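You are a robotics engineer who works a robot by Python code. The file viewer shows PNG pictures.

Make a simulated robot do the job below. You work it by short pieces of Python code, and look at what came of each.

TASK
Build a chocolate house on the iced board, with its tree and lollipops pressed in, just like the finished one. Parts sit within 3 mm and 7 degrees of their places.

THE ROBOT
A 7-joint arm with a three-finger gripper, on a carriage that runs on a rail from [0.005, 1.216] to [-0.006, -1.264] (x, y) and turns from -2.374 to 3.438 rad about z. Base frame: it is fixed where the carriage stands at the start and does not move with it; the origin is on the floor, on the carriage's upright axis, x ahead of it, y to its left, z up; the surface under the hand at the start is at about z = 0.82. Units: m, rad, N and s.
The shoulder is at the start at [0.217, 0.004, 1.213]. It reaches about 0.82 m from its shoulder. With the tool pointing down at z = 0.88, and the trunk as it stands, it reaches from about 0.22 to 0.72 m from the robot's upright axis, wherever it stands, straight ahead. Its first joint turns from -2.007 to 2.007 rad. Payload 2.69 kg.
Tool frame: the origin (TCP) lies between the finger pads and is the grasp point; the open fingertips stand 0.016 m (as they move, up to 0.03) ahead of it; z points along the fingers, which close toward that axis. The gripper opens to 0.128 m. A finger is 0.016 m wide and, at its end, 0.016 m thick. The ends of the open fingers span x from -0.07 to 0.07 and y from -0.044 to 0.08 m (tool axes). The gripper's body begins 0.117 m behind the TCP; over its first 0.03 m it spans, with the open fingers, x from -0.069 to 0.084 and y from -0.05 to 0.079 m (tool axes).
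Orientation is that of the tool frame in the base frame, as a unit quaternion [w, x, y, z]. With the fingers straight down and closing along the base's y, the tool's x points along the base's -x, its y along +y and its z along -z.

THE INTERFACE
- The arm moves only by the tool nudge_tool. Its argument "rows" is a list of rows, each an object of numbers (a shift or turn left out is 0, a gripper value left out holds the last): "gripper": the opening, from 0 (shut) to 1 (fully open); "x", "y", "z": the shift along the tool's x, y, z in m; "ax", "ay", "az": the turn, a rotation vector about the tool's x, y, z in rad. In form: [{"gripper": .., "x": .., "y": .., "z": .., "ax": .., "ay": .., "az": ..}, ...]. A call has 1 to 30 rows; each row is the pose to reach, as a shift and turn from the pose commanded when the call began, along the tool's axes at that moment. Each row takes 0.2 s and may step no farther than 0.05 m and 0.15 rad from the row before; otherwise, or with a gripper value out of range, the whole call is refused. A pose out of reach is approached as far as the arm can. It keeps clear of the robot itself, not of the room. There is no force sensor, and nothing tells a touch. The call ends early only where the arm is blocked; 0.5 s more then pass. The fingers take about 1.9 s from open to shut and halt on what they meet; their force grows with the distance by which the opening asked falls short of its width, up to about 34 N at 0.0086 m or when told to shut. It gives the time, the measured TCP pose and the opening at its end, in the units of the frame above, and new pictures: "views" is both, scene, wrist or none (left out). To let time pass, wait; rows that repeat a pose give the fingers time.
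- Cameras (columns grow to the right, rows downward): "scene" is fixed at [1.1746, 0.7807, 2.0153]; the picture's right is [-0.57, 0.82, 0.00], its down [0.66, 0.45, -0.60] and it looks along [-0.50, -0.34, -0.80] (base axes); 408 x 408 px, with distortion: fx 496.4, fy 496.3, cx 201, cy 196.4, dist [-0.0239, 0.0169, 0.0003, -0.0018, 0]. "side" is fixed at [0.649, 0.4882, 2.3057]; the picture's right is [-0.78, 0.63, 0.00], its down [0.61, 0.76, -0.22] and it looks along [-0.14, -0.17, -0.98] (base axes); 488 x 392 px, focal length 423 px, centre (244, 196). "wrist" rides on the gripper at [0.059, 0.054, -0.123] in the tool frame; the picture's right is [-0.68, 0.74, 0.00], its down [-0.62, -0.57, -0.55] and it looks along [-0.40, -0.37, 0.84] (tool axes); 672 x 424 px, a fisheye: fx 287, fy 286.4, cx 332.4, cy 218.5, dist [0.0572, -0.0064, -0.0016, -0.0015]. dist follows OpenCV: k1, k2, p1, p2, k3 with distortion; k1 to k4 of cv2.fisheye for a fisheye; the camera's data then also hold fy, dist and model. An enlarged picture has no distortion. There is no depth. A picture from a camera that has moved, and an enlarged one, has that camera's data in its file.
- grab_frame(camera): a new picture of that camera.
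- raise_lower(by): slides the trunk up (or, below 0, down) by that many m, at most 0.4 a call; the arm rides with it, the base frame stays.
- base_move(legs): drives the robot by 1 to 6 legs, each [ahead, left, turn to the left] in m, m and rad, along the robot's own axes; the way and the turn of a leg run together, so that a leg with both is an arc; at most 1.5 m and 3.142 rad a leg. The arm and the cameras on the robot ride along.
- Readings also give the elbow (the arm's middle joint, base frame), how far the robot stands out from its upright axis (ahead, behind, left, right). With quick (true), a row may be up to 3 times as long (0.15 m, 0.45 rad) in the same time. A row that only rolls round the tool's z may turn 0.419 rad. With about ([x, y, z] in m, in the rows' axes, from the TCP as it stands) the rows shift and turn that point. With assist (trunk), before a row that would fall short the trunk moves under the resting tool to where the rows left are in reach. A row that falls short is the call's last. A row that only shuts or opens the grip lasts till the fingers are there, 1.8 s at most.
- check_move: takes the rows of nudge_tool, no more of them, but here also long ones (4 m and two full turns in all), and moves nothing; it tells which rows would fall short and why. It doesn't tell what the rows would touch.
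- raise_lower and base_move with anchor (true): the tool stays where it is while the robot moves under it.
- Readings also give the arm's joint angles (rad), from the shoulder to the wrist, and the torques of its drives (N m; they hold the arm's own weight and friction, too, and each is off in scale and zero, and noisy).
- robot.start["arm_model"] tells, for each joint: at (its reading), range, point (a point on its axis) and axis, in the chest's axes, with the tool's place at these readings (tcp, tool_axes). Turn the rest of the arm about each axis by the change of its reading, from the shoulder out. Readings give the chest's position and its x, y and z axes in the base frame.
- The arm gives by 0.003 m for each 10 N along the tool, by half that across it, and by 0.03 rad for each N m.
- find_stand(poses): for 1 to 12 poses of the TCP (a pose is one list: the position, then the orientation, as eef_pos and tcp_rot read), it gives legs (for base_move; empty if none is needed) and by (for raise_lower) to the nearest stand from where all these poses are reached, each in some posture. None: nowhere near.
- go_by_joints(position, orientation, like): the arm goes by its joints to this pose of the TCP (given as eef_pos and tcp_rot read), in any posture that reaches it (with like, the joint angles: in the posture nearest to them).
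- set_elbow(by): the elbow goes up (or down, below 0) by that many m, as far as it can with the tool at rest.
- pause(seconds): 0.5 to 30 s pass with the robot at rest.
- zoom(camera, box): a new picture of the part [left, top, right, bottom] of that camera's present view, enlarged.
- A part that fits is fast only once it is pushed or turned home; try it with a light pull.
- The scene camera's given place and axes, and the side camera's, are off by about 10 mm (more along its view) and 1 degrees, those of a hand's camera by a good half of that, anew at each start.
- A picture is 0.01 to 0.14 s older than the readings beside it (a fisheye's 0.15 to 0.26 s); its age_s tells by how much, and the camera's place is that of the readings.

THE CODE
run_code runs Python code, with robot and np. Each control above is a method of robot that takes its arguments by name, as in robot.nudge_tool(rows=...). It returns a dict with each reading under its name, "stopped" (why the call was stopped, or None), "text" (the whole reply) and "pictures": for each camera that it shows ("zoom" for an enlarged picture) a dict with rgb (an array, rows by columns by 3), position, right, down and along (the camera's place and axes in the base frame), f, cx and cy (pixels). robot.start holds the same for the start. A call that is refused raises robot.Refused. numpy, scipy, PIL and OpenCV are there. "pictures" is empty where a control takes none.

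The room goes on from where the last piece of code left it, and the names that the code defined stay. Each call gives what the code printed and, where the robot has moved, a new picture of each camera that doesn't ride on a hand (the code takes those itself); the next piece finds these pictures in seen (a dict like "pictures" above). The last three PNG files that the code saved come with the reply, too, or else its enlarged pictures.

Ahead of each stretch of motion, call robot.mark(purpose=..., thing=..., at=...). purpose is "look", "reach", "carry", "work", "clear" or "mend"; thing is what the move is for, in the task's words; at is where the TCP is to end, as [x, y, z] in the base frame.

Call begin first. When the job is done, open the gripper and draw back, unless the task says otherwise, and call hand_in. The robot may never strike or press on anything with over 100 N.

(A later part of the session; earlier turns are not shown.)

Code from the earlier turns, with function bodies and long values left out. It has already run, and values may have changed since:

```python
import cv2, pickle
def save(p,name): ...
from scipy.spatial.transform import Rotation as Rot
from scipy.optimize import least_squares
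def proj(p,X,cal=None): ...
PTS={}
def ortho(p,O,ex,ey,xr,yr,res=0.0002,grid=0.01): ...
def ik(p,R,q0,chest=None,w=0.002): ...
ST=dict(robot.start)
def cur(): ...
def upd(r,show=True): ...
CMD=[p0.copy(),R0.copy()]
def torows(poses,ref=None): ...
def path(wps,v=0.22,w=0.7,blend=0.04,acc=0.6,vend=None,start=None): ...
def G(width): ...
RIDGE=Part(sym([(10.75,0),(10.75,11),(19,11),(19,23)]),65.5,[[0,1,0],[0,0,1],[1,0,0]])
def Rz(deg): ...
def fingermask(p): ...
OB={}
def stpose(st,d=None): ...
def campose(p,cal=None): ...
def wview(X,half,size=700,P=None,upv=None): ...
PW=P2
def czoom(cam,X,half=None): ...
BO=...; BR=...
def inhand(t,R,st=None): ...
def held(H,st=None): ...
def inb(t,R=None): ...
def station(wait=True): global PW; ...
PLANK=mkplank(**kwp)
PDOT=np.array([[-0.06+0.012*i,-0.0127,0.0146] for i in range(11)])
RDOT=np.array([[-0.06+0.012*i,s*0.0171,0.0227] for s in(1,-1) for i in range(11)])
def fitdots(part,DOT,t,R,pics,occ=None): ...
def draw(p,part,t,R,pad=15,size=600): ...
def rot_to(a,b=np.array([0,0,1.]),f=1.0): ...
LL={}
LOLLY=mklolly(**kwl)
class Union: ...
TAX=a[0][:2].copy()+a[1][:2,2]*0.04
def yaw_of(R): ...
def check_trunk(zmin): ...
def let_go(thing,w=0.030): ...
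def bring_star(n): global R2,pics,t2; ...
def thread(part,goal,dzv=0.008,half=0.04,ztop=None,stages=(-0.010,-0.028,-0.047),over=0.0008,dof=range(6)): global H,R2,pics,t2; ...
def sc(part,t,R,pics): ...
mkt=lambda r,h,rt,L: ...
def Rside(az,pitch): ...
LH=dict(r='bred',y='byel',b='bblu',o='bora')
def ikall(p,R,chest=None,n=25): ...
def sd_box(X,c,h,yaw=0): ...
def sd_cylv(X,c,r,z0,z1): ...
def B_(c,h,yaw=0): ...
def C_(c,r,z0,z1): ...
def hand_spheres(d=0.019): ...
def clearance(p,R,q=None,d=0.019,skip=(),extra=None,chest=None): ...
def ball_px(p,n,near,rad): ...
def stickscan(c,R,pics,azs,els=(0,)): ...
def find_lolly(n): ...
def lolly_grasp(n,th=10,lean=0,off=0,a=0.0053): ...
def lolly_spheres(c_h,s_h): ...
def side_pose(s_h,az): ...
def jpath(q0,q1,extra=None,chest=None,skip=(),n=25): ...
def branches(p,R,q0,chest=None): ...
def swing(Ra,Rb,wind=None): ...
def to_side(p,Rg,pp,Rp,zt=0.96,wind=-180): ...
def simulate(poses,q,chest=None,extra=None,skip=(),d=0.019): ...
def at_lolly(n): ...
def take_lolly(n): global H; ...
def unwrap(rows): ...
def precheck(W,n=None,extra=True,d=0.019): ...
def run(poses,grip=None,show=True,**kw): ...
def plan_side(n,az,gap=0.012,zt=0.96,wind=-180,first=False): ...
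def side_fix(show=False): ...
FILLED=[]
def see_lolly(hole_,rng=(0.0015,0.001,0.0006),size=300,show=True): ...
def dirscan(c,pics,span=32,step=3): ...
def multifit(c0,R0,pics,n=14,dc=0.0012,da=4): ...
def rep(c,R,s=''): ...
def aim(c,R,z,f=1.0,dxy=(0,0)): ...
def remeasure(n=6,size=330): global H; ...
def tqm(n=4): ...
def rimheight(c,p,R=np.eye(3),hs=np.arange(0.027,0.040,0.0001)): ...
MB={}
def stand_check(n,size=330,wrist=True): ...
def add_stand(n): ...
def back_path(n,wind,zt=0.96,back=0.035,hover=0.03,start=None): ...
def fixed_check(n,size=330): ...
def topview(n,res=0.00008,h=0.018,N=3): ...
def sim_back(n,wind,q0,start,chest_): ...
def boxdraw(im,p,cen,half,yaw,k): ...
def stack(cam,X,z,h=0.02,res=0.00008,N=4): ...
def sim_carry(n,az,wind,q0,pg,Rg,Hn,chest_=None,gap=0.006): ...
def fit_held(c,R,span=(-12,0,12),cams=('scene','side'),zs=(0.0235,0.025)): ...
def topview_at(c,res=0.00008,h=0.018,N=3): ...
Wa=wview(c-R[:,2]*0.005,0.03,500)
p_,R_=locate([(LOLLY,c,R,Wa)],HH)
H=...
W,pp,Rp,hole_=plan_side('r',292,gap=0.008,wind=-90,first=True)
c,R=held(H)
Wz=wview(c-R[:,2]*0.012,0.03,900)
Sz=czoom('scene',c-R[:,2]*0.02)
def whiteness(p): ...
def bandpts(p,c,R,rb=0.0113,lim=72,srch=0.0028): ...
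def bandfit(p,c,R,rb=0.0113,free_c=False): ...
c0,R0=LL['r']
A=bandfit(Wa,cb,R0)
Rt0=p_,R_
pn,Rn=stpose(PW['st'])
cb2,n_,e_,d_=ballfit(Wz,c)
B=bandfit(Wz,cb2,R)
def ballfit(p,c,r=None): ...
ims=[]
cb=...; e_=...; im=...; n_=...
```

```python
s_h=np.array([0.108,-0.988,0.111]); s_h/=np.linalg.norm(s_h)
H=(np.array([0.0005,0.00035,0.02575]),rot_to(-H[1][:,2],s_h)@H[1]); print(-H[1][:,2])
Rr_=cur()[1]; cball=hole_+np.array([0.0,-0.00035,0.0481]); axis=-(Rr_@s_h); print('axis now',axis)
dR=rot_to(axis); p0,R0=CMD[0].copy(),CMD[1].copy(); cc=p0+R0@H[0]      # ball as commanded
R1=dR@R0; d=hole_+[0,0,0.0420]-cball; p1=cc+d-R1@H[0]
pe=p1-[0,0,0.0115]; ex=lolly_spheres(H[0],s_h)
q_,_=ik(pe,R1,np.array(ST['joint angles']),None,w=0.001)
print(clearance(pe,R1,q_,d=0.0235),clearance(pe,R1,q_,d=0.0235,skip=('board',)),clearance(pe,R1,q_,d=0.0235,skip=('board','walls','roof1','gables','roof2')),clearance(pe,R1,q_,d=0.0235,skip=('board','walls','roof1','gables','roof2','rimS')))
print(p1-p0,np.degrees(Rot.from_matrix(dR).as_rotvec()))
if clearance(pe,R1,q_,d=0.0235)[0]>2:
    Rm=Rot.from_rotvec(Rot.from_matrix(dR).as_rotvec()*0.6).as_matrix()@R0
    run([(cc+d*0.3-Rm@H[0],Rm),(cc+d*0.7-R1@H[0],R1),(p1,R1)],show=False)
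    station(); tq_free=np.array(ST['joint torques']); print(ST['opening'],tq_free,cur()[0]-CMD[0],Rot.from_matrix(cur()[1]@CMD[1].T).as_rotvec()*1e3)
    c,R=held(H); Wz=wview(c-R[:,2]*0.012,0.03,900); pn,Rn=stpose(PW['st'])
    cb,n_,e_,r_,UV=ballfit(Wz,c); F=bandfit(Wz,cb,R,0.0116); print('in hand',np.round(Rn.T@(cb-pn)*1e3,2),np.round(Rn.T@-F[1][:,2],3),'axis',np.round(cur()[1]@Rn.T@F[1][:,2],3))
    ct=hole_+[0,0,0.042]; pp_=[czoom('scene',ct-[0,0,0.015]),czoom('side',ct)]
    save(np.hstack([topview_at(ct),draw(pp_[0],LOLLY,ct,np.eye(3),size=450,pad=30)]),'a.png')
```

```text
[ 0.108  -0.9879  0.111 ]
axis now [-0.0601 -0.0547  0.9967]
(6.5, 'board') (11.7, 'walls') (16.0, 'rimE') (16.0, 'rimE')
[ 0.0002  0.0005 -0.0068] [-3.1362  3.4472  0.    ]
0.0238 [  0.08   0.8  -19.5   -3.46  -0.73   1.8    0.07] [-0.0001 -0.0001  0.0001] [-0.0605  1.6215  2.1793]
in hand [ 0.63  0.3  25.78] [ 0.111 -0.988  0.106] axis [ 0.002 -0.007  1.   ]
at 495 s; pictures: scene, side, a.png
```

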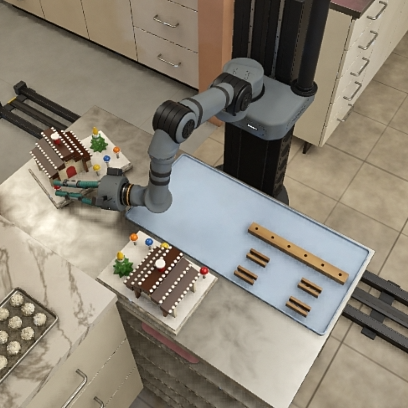

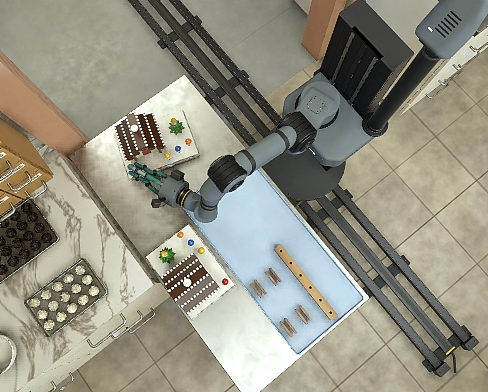

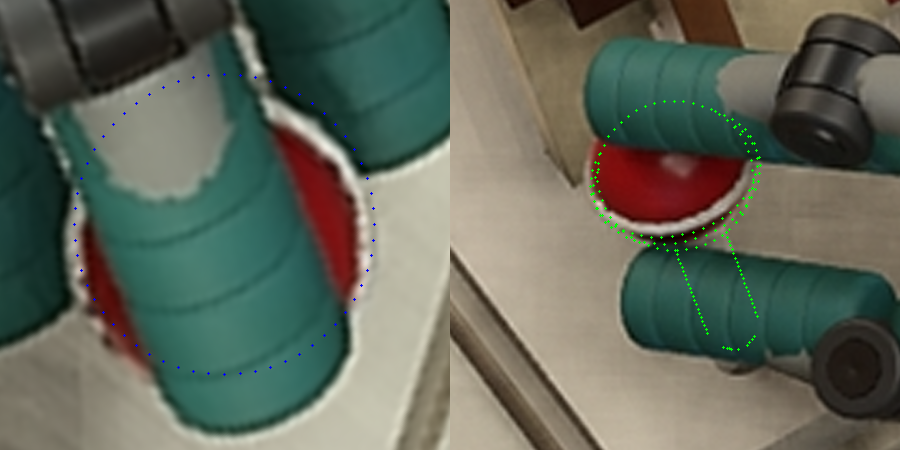

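```python
p0,R0=CMD[0].copy(),CMD[1].copy(); d=np.array([0.0005,0.0010,0])
robot.mark(purpose='work',thing='red lollipop',at=[float(x) for x in p0+d-[0,0,0.009]])
run([(p0+d-[0,0,z*1e-3],R0) for z in (1.5,4.0,7.0,9.6,11.8)],show=False)
station(); print(ST['opening'],np.round(np.array(ST['joint torques'])-tq_free,2),(cur()[0]-CMD[0])*1e3,Rot.from_matrix(cur()[1]@CMD[1].T).as_rotvec()*1e3)
c,R=held(H); Wz=wview(c-R[:,2]*0.012,0.03,900); pn,Rn=stpose(PW['st'])
cb,n_,e_,r_,UV=ballfit(Wz,c); F=bandfit(Wz,cb,R,0.0116); print('in hand',np.round(Rn.T@(cb-pn)*1e3,2),np.round(Rn.T@-F[1][:,2],3),'axis',np.round(cur()[1]@Rn.T@F[1][:,2],3))
ct=hole_+[0,0,0.0335]; pp_=[czoom('scene',ct-[0,0,0.015]),czoom('side',ct)]
save(np.hstack([topview_at(ct),draw(pp_[0],LOLLY,ct,np.eye(3),size=450,pad=30)]),'a.png')
```

```text
0.0238 [ 0.08  0.53  3.43  1.44  0.8  -1.24  0.13] [-0.1929 -0.4062  1.8864] [-8.1945 -1.299   1.2762]
in hand [ 0.66  0.28 25.78] [ 0.115 -0.988  0.103] axis [-0.003 -0.004  1.   ]
at 497 s; pictures: scene, side, a.png
```

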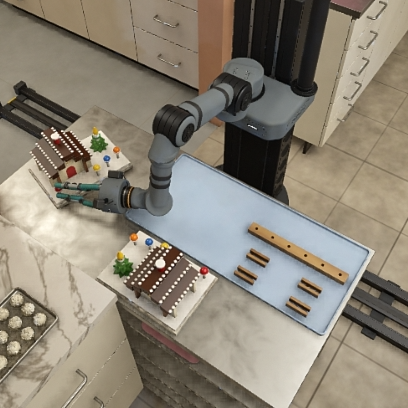

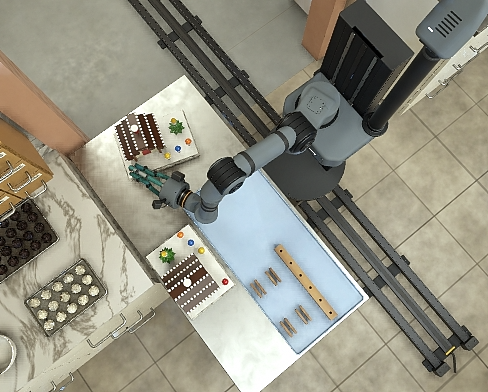

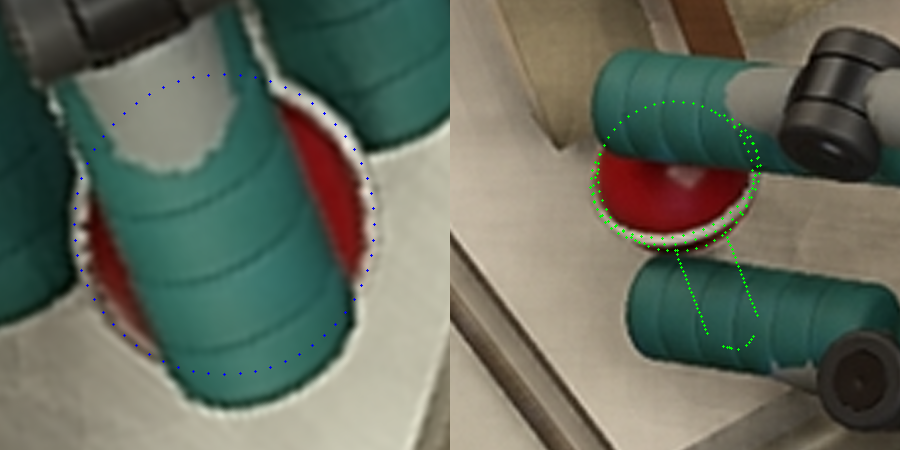

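```python
p0,R0=CMD[0].copy(),CMD[1].copy()
run([(p0-[0,0,0.0013],R0)],show=False)
station(); print(np.round(np.array(ST['joint torques'])-tq_free,2),(cur()[0]-CMD[0])*1e3); im0=topview_at(ct)
p0=CMD[0].copy()
robot.mark(purpose='clear',thing='red lollipop',at=[float(x) for x in p0+[0,0,0.003]-0.03*R0[:,2]])
run([(p0,R0,G(0.033)),(p0+[0,0,0.003],R0,G(0.033))],show=False)
station(); print(ST['opening'],np.round(np.array(ST['joint torques'])-tq_free,2))
c,R=held(H); Wz=wview(c-R[:,2]*0.012,0.03,900); pn,Rn=stpose(PW['st'])
cb,n_,e_,r_,UV=ballfit(Wz,c); F=bandfit(Wz,cb,R,0.0116); print('in hand',np.round(Rn.T@(cb-pn)*1e3,2),'axis',np.round(cur()[1]@Rn.T@F[1][:,2],3))
pp_=[czoom('scene',ct-[0,0,0.015])]
save(np.hstack([im0,topview_at(ct),draw(pp_[0],LOLLY,ct,np.eye(3),size=450,pad=30)]),'a.png'); save(cv2.resize(Wz['rgb'],(450,450)),'b.png')
```

```text
[ 0.09  0.06  4.18  1.37  0.95 -1.74  0.11] [-0.1929 -0.4062  3.0864]
0.0334 [ 0.58  0.36  0.12 -0.01  0.06 -0.05 -0.02]
in hand [ 0.24  1.38 26.07] axis [-0.007  0.001  1.   ]
at 499 s; pictures: scene, side, a.png, b.png
```

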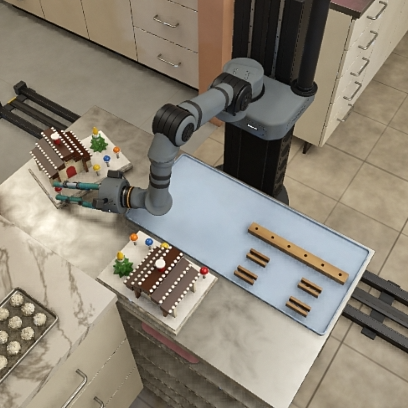

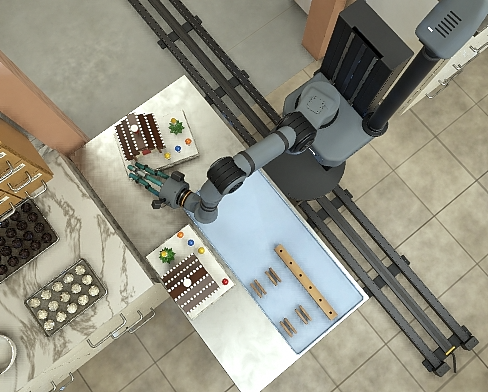

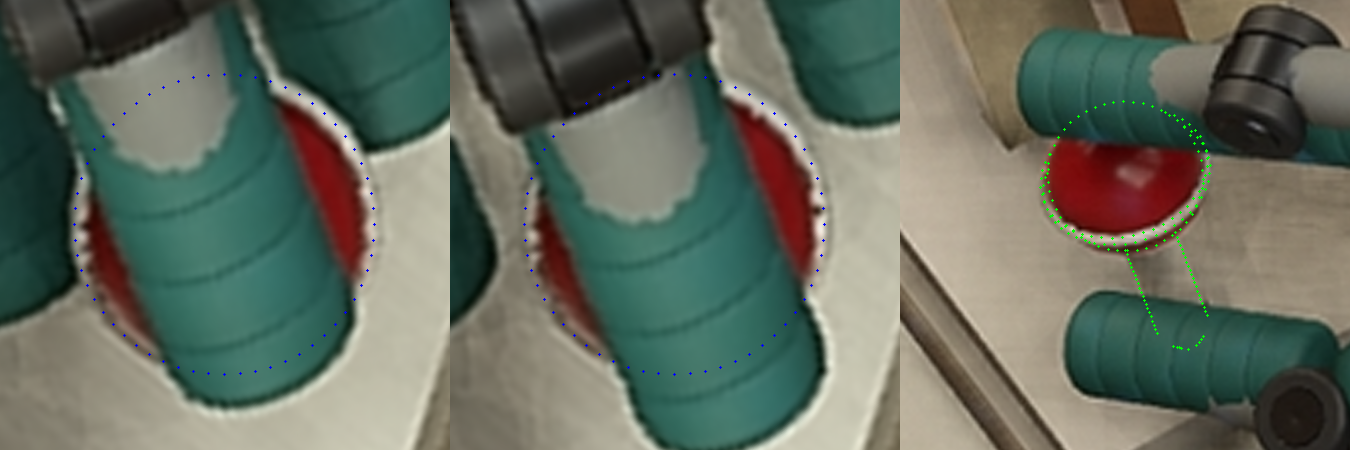

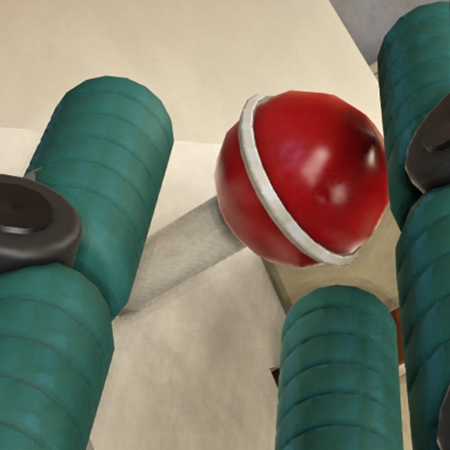

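```python
FILLED.append('bred'); add_stand('r')
p0,R0=CMD[0].copy(),CMD[1].copy(); z=R0[:,2]
az=np.radians(280); zf=np.array([np.cos(az)*np.cos(0.55),np.sin(az)*np.cos(0.55),-np.sin(0.55)]); Rf=rot_to(z,zf)@R0; pf=np.array([0.575,0.15,1.02])
a=p0-0.04*z; b=a-0.025*z+[0,0,0.05]
rows=[(p0-0.005*z,R0)]+path([(a,R0),(b,R0),(pf,Rf)],blend=0.012,v=0.2)
r,q=simulate(rows,np.array(ST['joint angles']),None,None,d=0.024); print(r)
k0=6; print([clearance(u,v,d=0.024) for u,v in rows[:k0]],[clearance(u,v,d=0.07) for u,v in rows[k0:]])
tx=robot.check_move(rows=torows(rows))['text']; print(tx)
if tx.startswith('every row') and r['clear'][0]>1.5 and min(clearance(u,v,d=0.07)[0] for u,v in rows[k0:])>15:
    robot.mark(purpose='clear',thing='red lollipop',at=[float(x) for x in pf])
    run([(u,v,1.0 if i>=k0 else None) for i,(u,v) in enumerate(rows)])
    station(); print(ST['opening'])
    save(np.hstack([cv2.resize(czoom('scene',BO+[0,0,0.04],0.17)['rgb'],(700,700)),cv2.resize(czoom('scene',np.array([0.745,0.32,0.885]),0.17)['rgb'],(700,700))]),'a.png')
    save(wview(BO+[0,0,0.04],0.16,900)['rgb'],'b.png')
```

```text
{'err': np.float64(0.0183), 'clear': (2.6, 'Pr'), 'lo': array([-0.57, -0.03,  0.42,  1.76, -2.39,  1.53, -3.  ]), 'hi': array([-0.31,  0.31,  1.12,  1.93, -1.54,  1.66, -2.42]), 'step': 0.26, 'n': 10}
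[(2.6, 'Pr'), (5.4, 'Pr'), (22.3, 'rimE'), (39.3, 'ml'), (57.7, 'ml'), (79.3, 'ml')] [(60.0, 'ml'), (66.8, 'ml'), (76.1, 'ml'), (82.3, 'ml')]
would fall short: row 9, 10 (row 9: joint 7 at its end (1 is at the shoulder); short by 0.026 m and 0.07 rad; another posture of the arm reaches the last pose; with assist the robot looks for a place from which the rows are in reach)
at 499 s; pictures: scene, side
```

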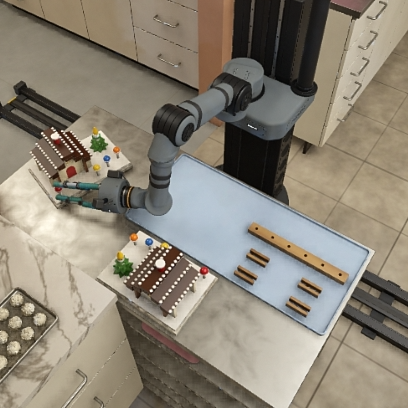

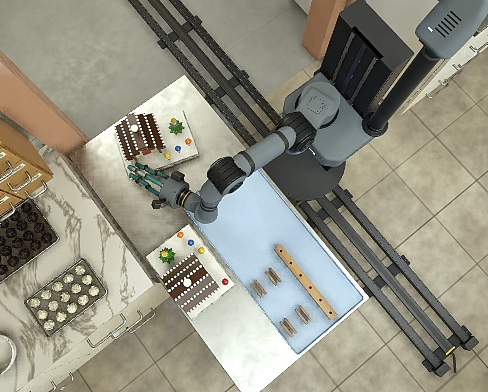

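```python
az=np.radians(290); zf=np.array([np.cos(az)*np.cos(0.5),np.sin(az)*np.cos(0.5),-np.sin(0.5)]); Rf=rot_to(z,zf)@R0@Rz(20)
rows=[(p0-0.005*z,R0)]+path([(a,R0),(b,R0),(pf,Rf)],blend=0.012,v=0.2)
r,q=simulate(rows,np.array(ST['joint angles']),None,None,d=0.024); print(r)
k0=6; print([clearance(u,v,d=0.024) for u,v in rows[:k0]],[clearance(u,v,d=0.07) for u,v in rows[k0:]])
tx=robot.check_move(rows=torows(rows))['text']; print(tx)
if tx.startswith('every row') and r['clear'][0]>1.5 and min(clearance(u,v,d=0.07)[0] for u,v in rows[k0:])>15:
    robot.mark(purpose='clear',thing='red lollipop',at=[float(x) for x in pf])
    run([(u,v,1.0 if i>=k0 else None) for i,(u,v) in enumerate(rows)])
    station(); print(ST['opening'])
    save(np.hstack([cv2.resize(czoom('scene',BO+[0,0,0.04],0.17)['rgb'],(700,700)),cv2.resize(czoom('scene',np.array([0.745,0.32,0.885]),0.17)['rgb'],(700,700))]),'a.png')
    save(wview(BO+[0,0,0.04],0.16,900)['rgb'],'b.png')
```

```text
{'err': np.float64(0.0), 'clear': (2.6, 'Pr'), 'lo': array([-0.64,  0.25,  0.37,  1.76, -2.39,  1.48, -2.65]), 'hi': array([-0.31,  0.31,  1.12,  2.  , -1.6 ,  1.66, -2.42]), 'step': 0.15, 'n': 10}
[(2.6, 'Pr'), (5.4, 'Pr'), (22.3, 'rimE'), (39.3, 'ml'), (58.0, 'ml'), (80.6, 'ml')] [(68.8, 'ml'), (80.1, 'ml'), (93.4, 'ml'), (99.2, 'ml')]
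every row is in reach
t=501.8 p [0.5735 0.1501 1.0185] psi -95.94 z [ 0.305  -0.8202 -0.484 ] open 0.1222 stop None 
   q [-0.686, 0.297, 0.36, 1.967, -1.606, 1.48, -2.637] tq [0.52, 0.7, -13.4, -4.93, -1.52, 0.6, -0.03]
0.1278
at 502 s; pictures: scene, side, a.png, b.png
```

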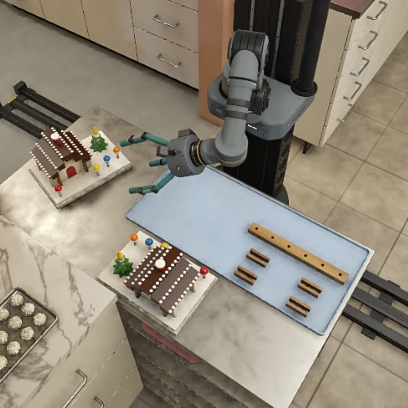

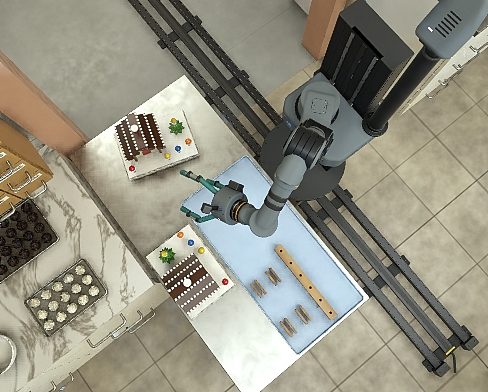

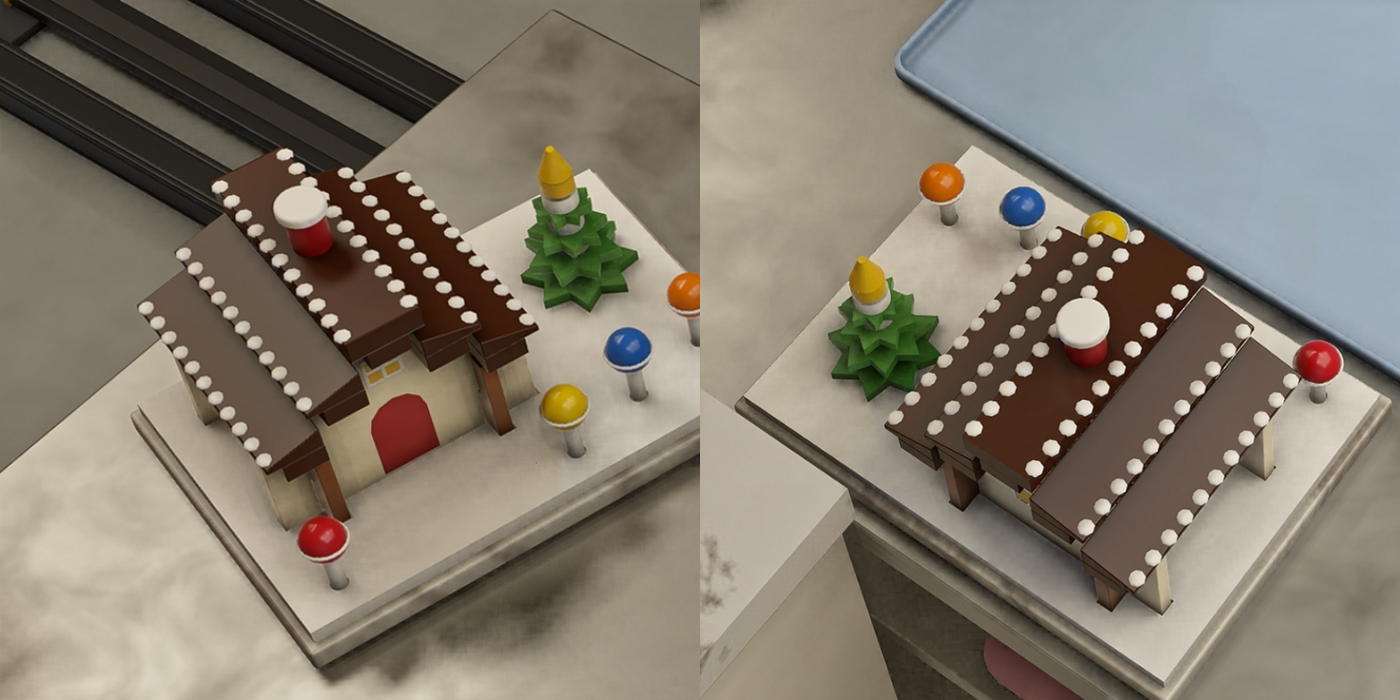

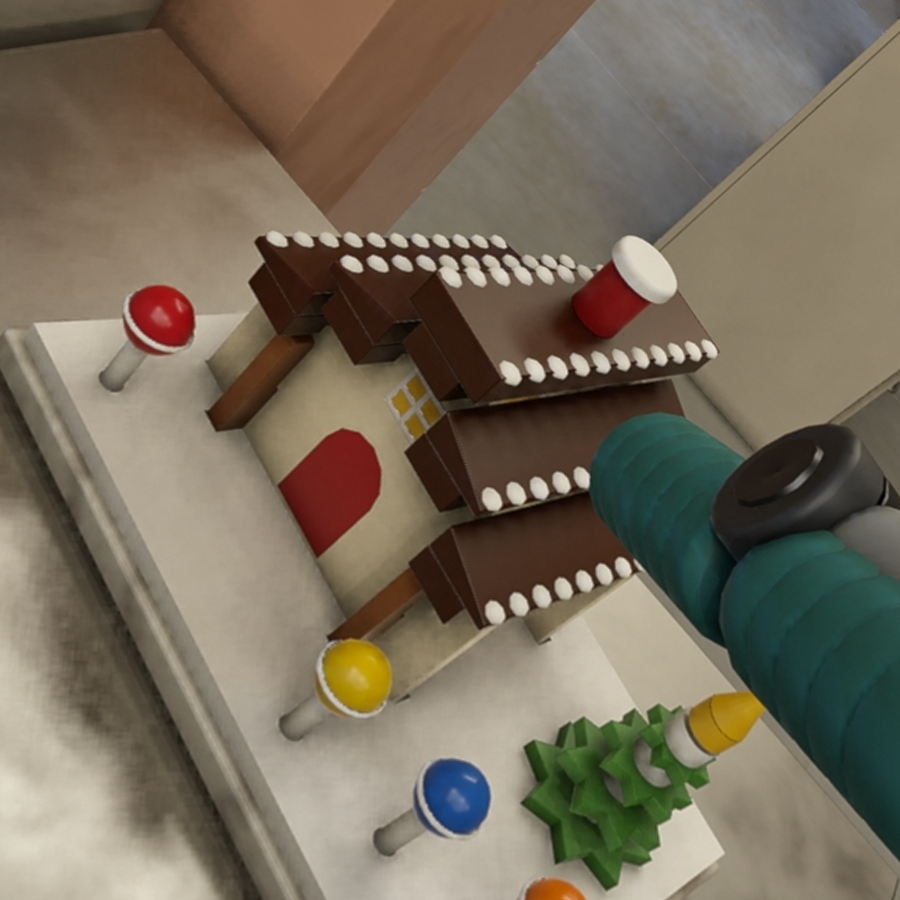

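```python
upd(robot.pause(seconds=4),False)
for n in 'obyr':
    ims,c2,pp_=fixed_check(n,200); print('   over rim %.1f'%rimheight(c2,pp_[0])[0])
# both boards from above, turned into the same axes
hb=np.array([PTS[LH[n]][:2] for n in 'obr']); hm=np.array([MB['M'+n][:2] for n in 'obr'])
ang=np.arctan2(*(hm[2]-hm[0])[::-1])-np.arctan2(*(hb[2]-hb[0])[::-1]); Rm_=Rz(np.degrees(ang))
cb_=np.r_[BO[:2],0]; cm_=np.r_[hm.mean(0),0]+Rm_@(cb_-np.r_[hb.mean(0),0]); print(np.degrees(ang),(np.r_[hm[0],0]-cm_)@Rm_-(np.r_[hb[0],0]-cb_))
ex_=hb[2]-hb[0]; ex_=BR[:,0]; ey_=BR[:,1]; out=[]
for c_,R_ in ((cb_,np.eye(3)),(cm_,Rm_)):
    p=czoom('side',c_+[0,0,0.89],0.2); out.append(ortho(p,c_+[0,0,0.90],R_@ex_,R_@ey_,(-0.19,0.15),(-0.13,0.15),0.00045,0))
save(np.hstack(out),'a.png')
```

```text
o ball [-0.13 -0.13 33.25]
   over rim 33.4
b ball [-0.12 -0.1  33.45]
   over rim 33.5
y ball [ 0.01 -0.3  33.46]
   over rim 33.7
r ball [ 0.16 -0.04 34.44]
   over rim 34.5
107.09445606672804 [ 0.0001 -0.0002  0.    ]
at 506 s; pictures: scene, side, a.png
```

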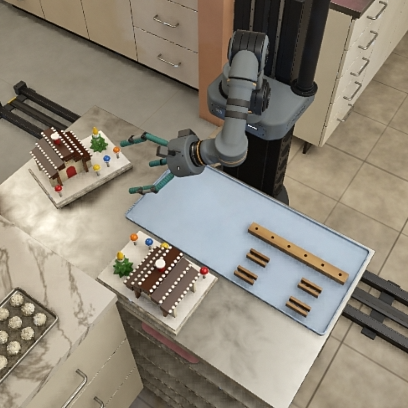

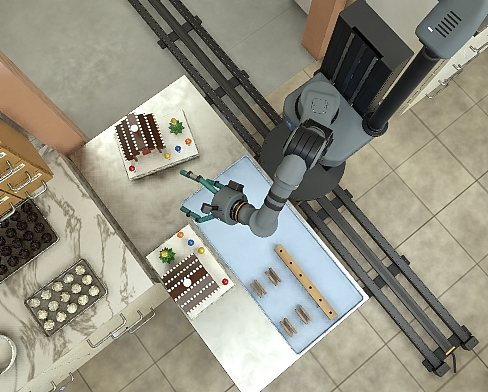

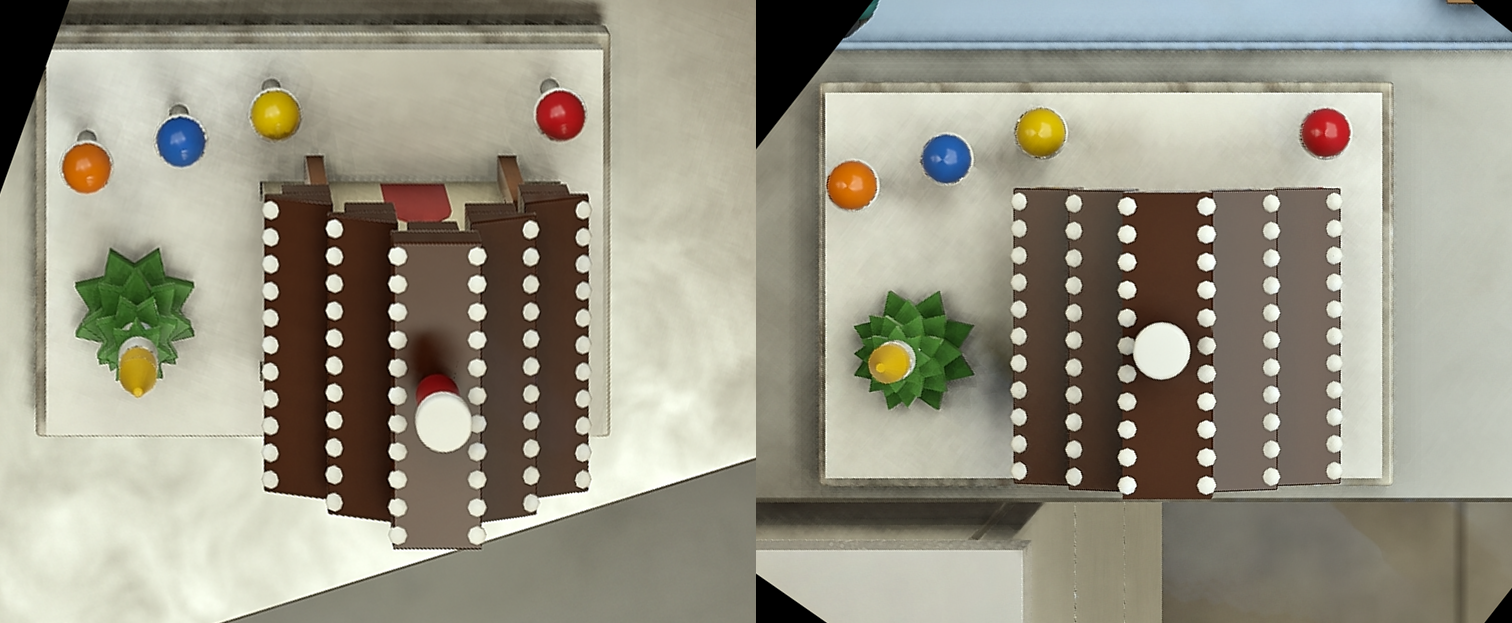

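```python
for k in ('P1','P2','P3','P4','RR'):
    v=OB[k]; t,R=v[-2],v[-1]; pp_=[czoom('scene',t),czoom('side',t)]
    print(k,'before',inb(t,R)); t2,R2=fitdots(RIDGE if k=='RR' else PLANK,RDOT if k=='RR' else PDOT,t,R,pp_)
    print('    moved',np.round((t2-t)*1e3,2),round(np.degrees(Rot.from_matrix(R2@R.T).magnitude()),2))
save(cv2.resize(czoom('scene',np.r_[TAX,0.88])['rgb'],(300,300)),'a.png')
```

```text
P1 before board uvz [-56.8926  -0.3505  52.053 ] yaw -90.16 up [-0.0082 -0.0022  1.    ]
dots [5, 1] board uvz [-57.6155  -0.3664  51.6055] yaw -90.02 up [0.0523 0.0057 0.9986]
    moved [-0.69  0.2  -0.45] 3.5
P2 before board uvz [58.0323 -0.4381 51.8176] yaw 89.88 up [-0.0128 -0.0013  0.9999]
dots [9, 0] board uvz [57.9823  0.8486 53.2124] yaw 90.00 up [0.0011 0.0021 1.    ]
    moved [0.34 1.24 1.39] 0.83
P3 before board uvz [-30.7531  -0.7827  71.8174] yaw -90.15 up [0. 0. 1.]
dots [11, 10] board uvz [-30.2     -0.0424  72.2389] yaw -90.08 up [0.0443 0.0028 0.999 ]
    moved [0.75 0.54 0.42] 2.54
P4 before board uvz [31.5155 -0.5289 72.1789] yaw 89.90 up [0. 0. 1.]
dots [11, 10] board uvz [31.9739 -0.534  72.2729] yaw 90.16 up [-0.0203  0.0035  0.9998]
    moved [ 0.44 -0.14  0.09] 1.21
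RR before board uvz [ 0.1163 -0.8728 92.459 ] yaw 90.05 up [0.0012 0.0033 1.    ]
dots [19, 19] board uvz [ 0.1194 -0.7628 92.2026] yaw 90.01 up [0.0001 0.0045 1.    ]
    moved [ 0.04  0.1  -0.26] 0.1
at 506 s; pictures: a.png
```

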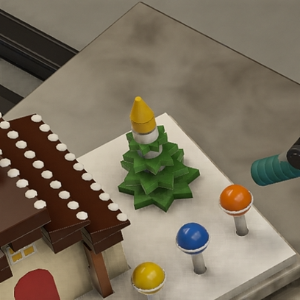

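Request:
hand_in()

```text
Handed in.
```

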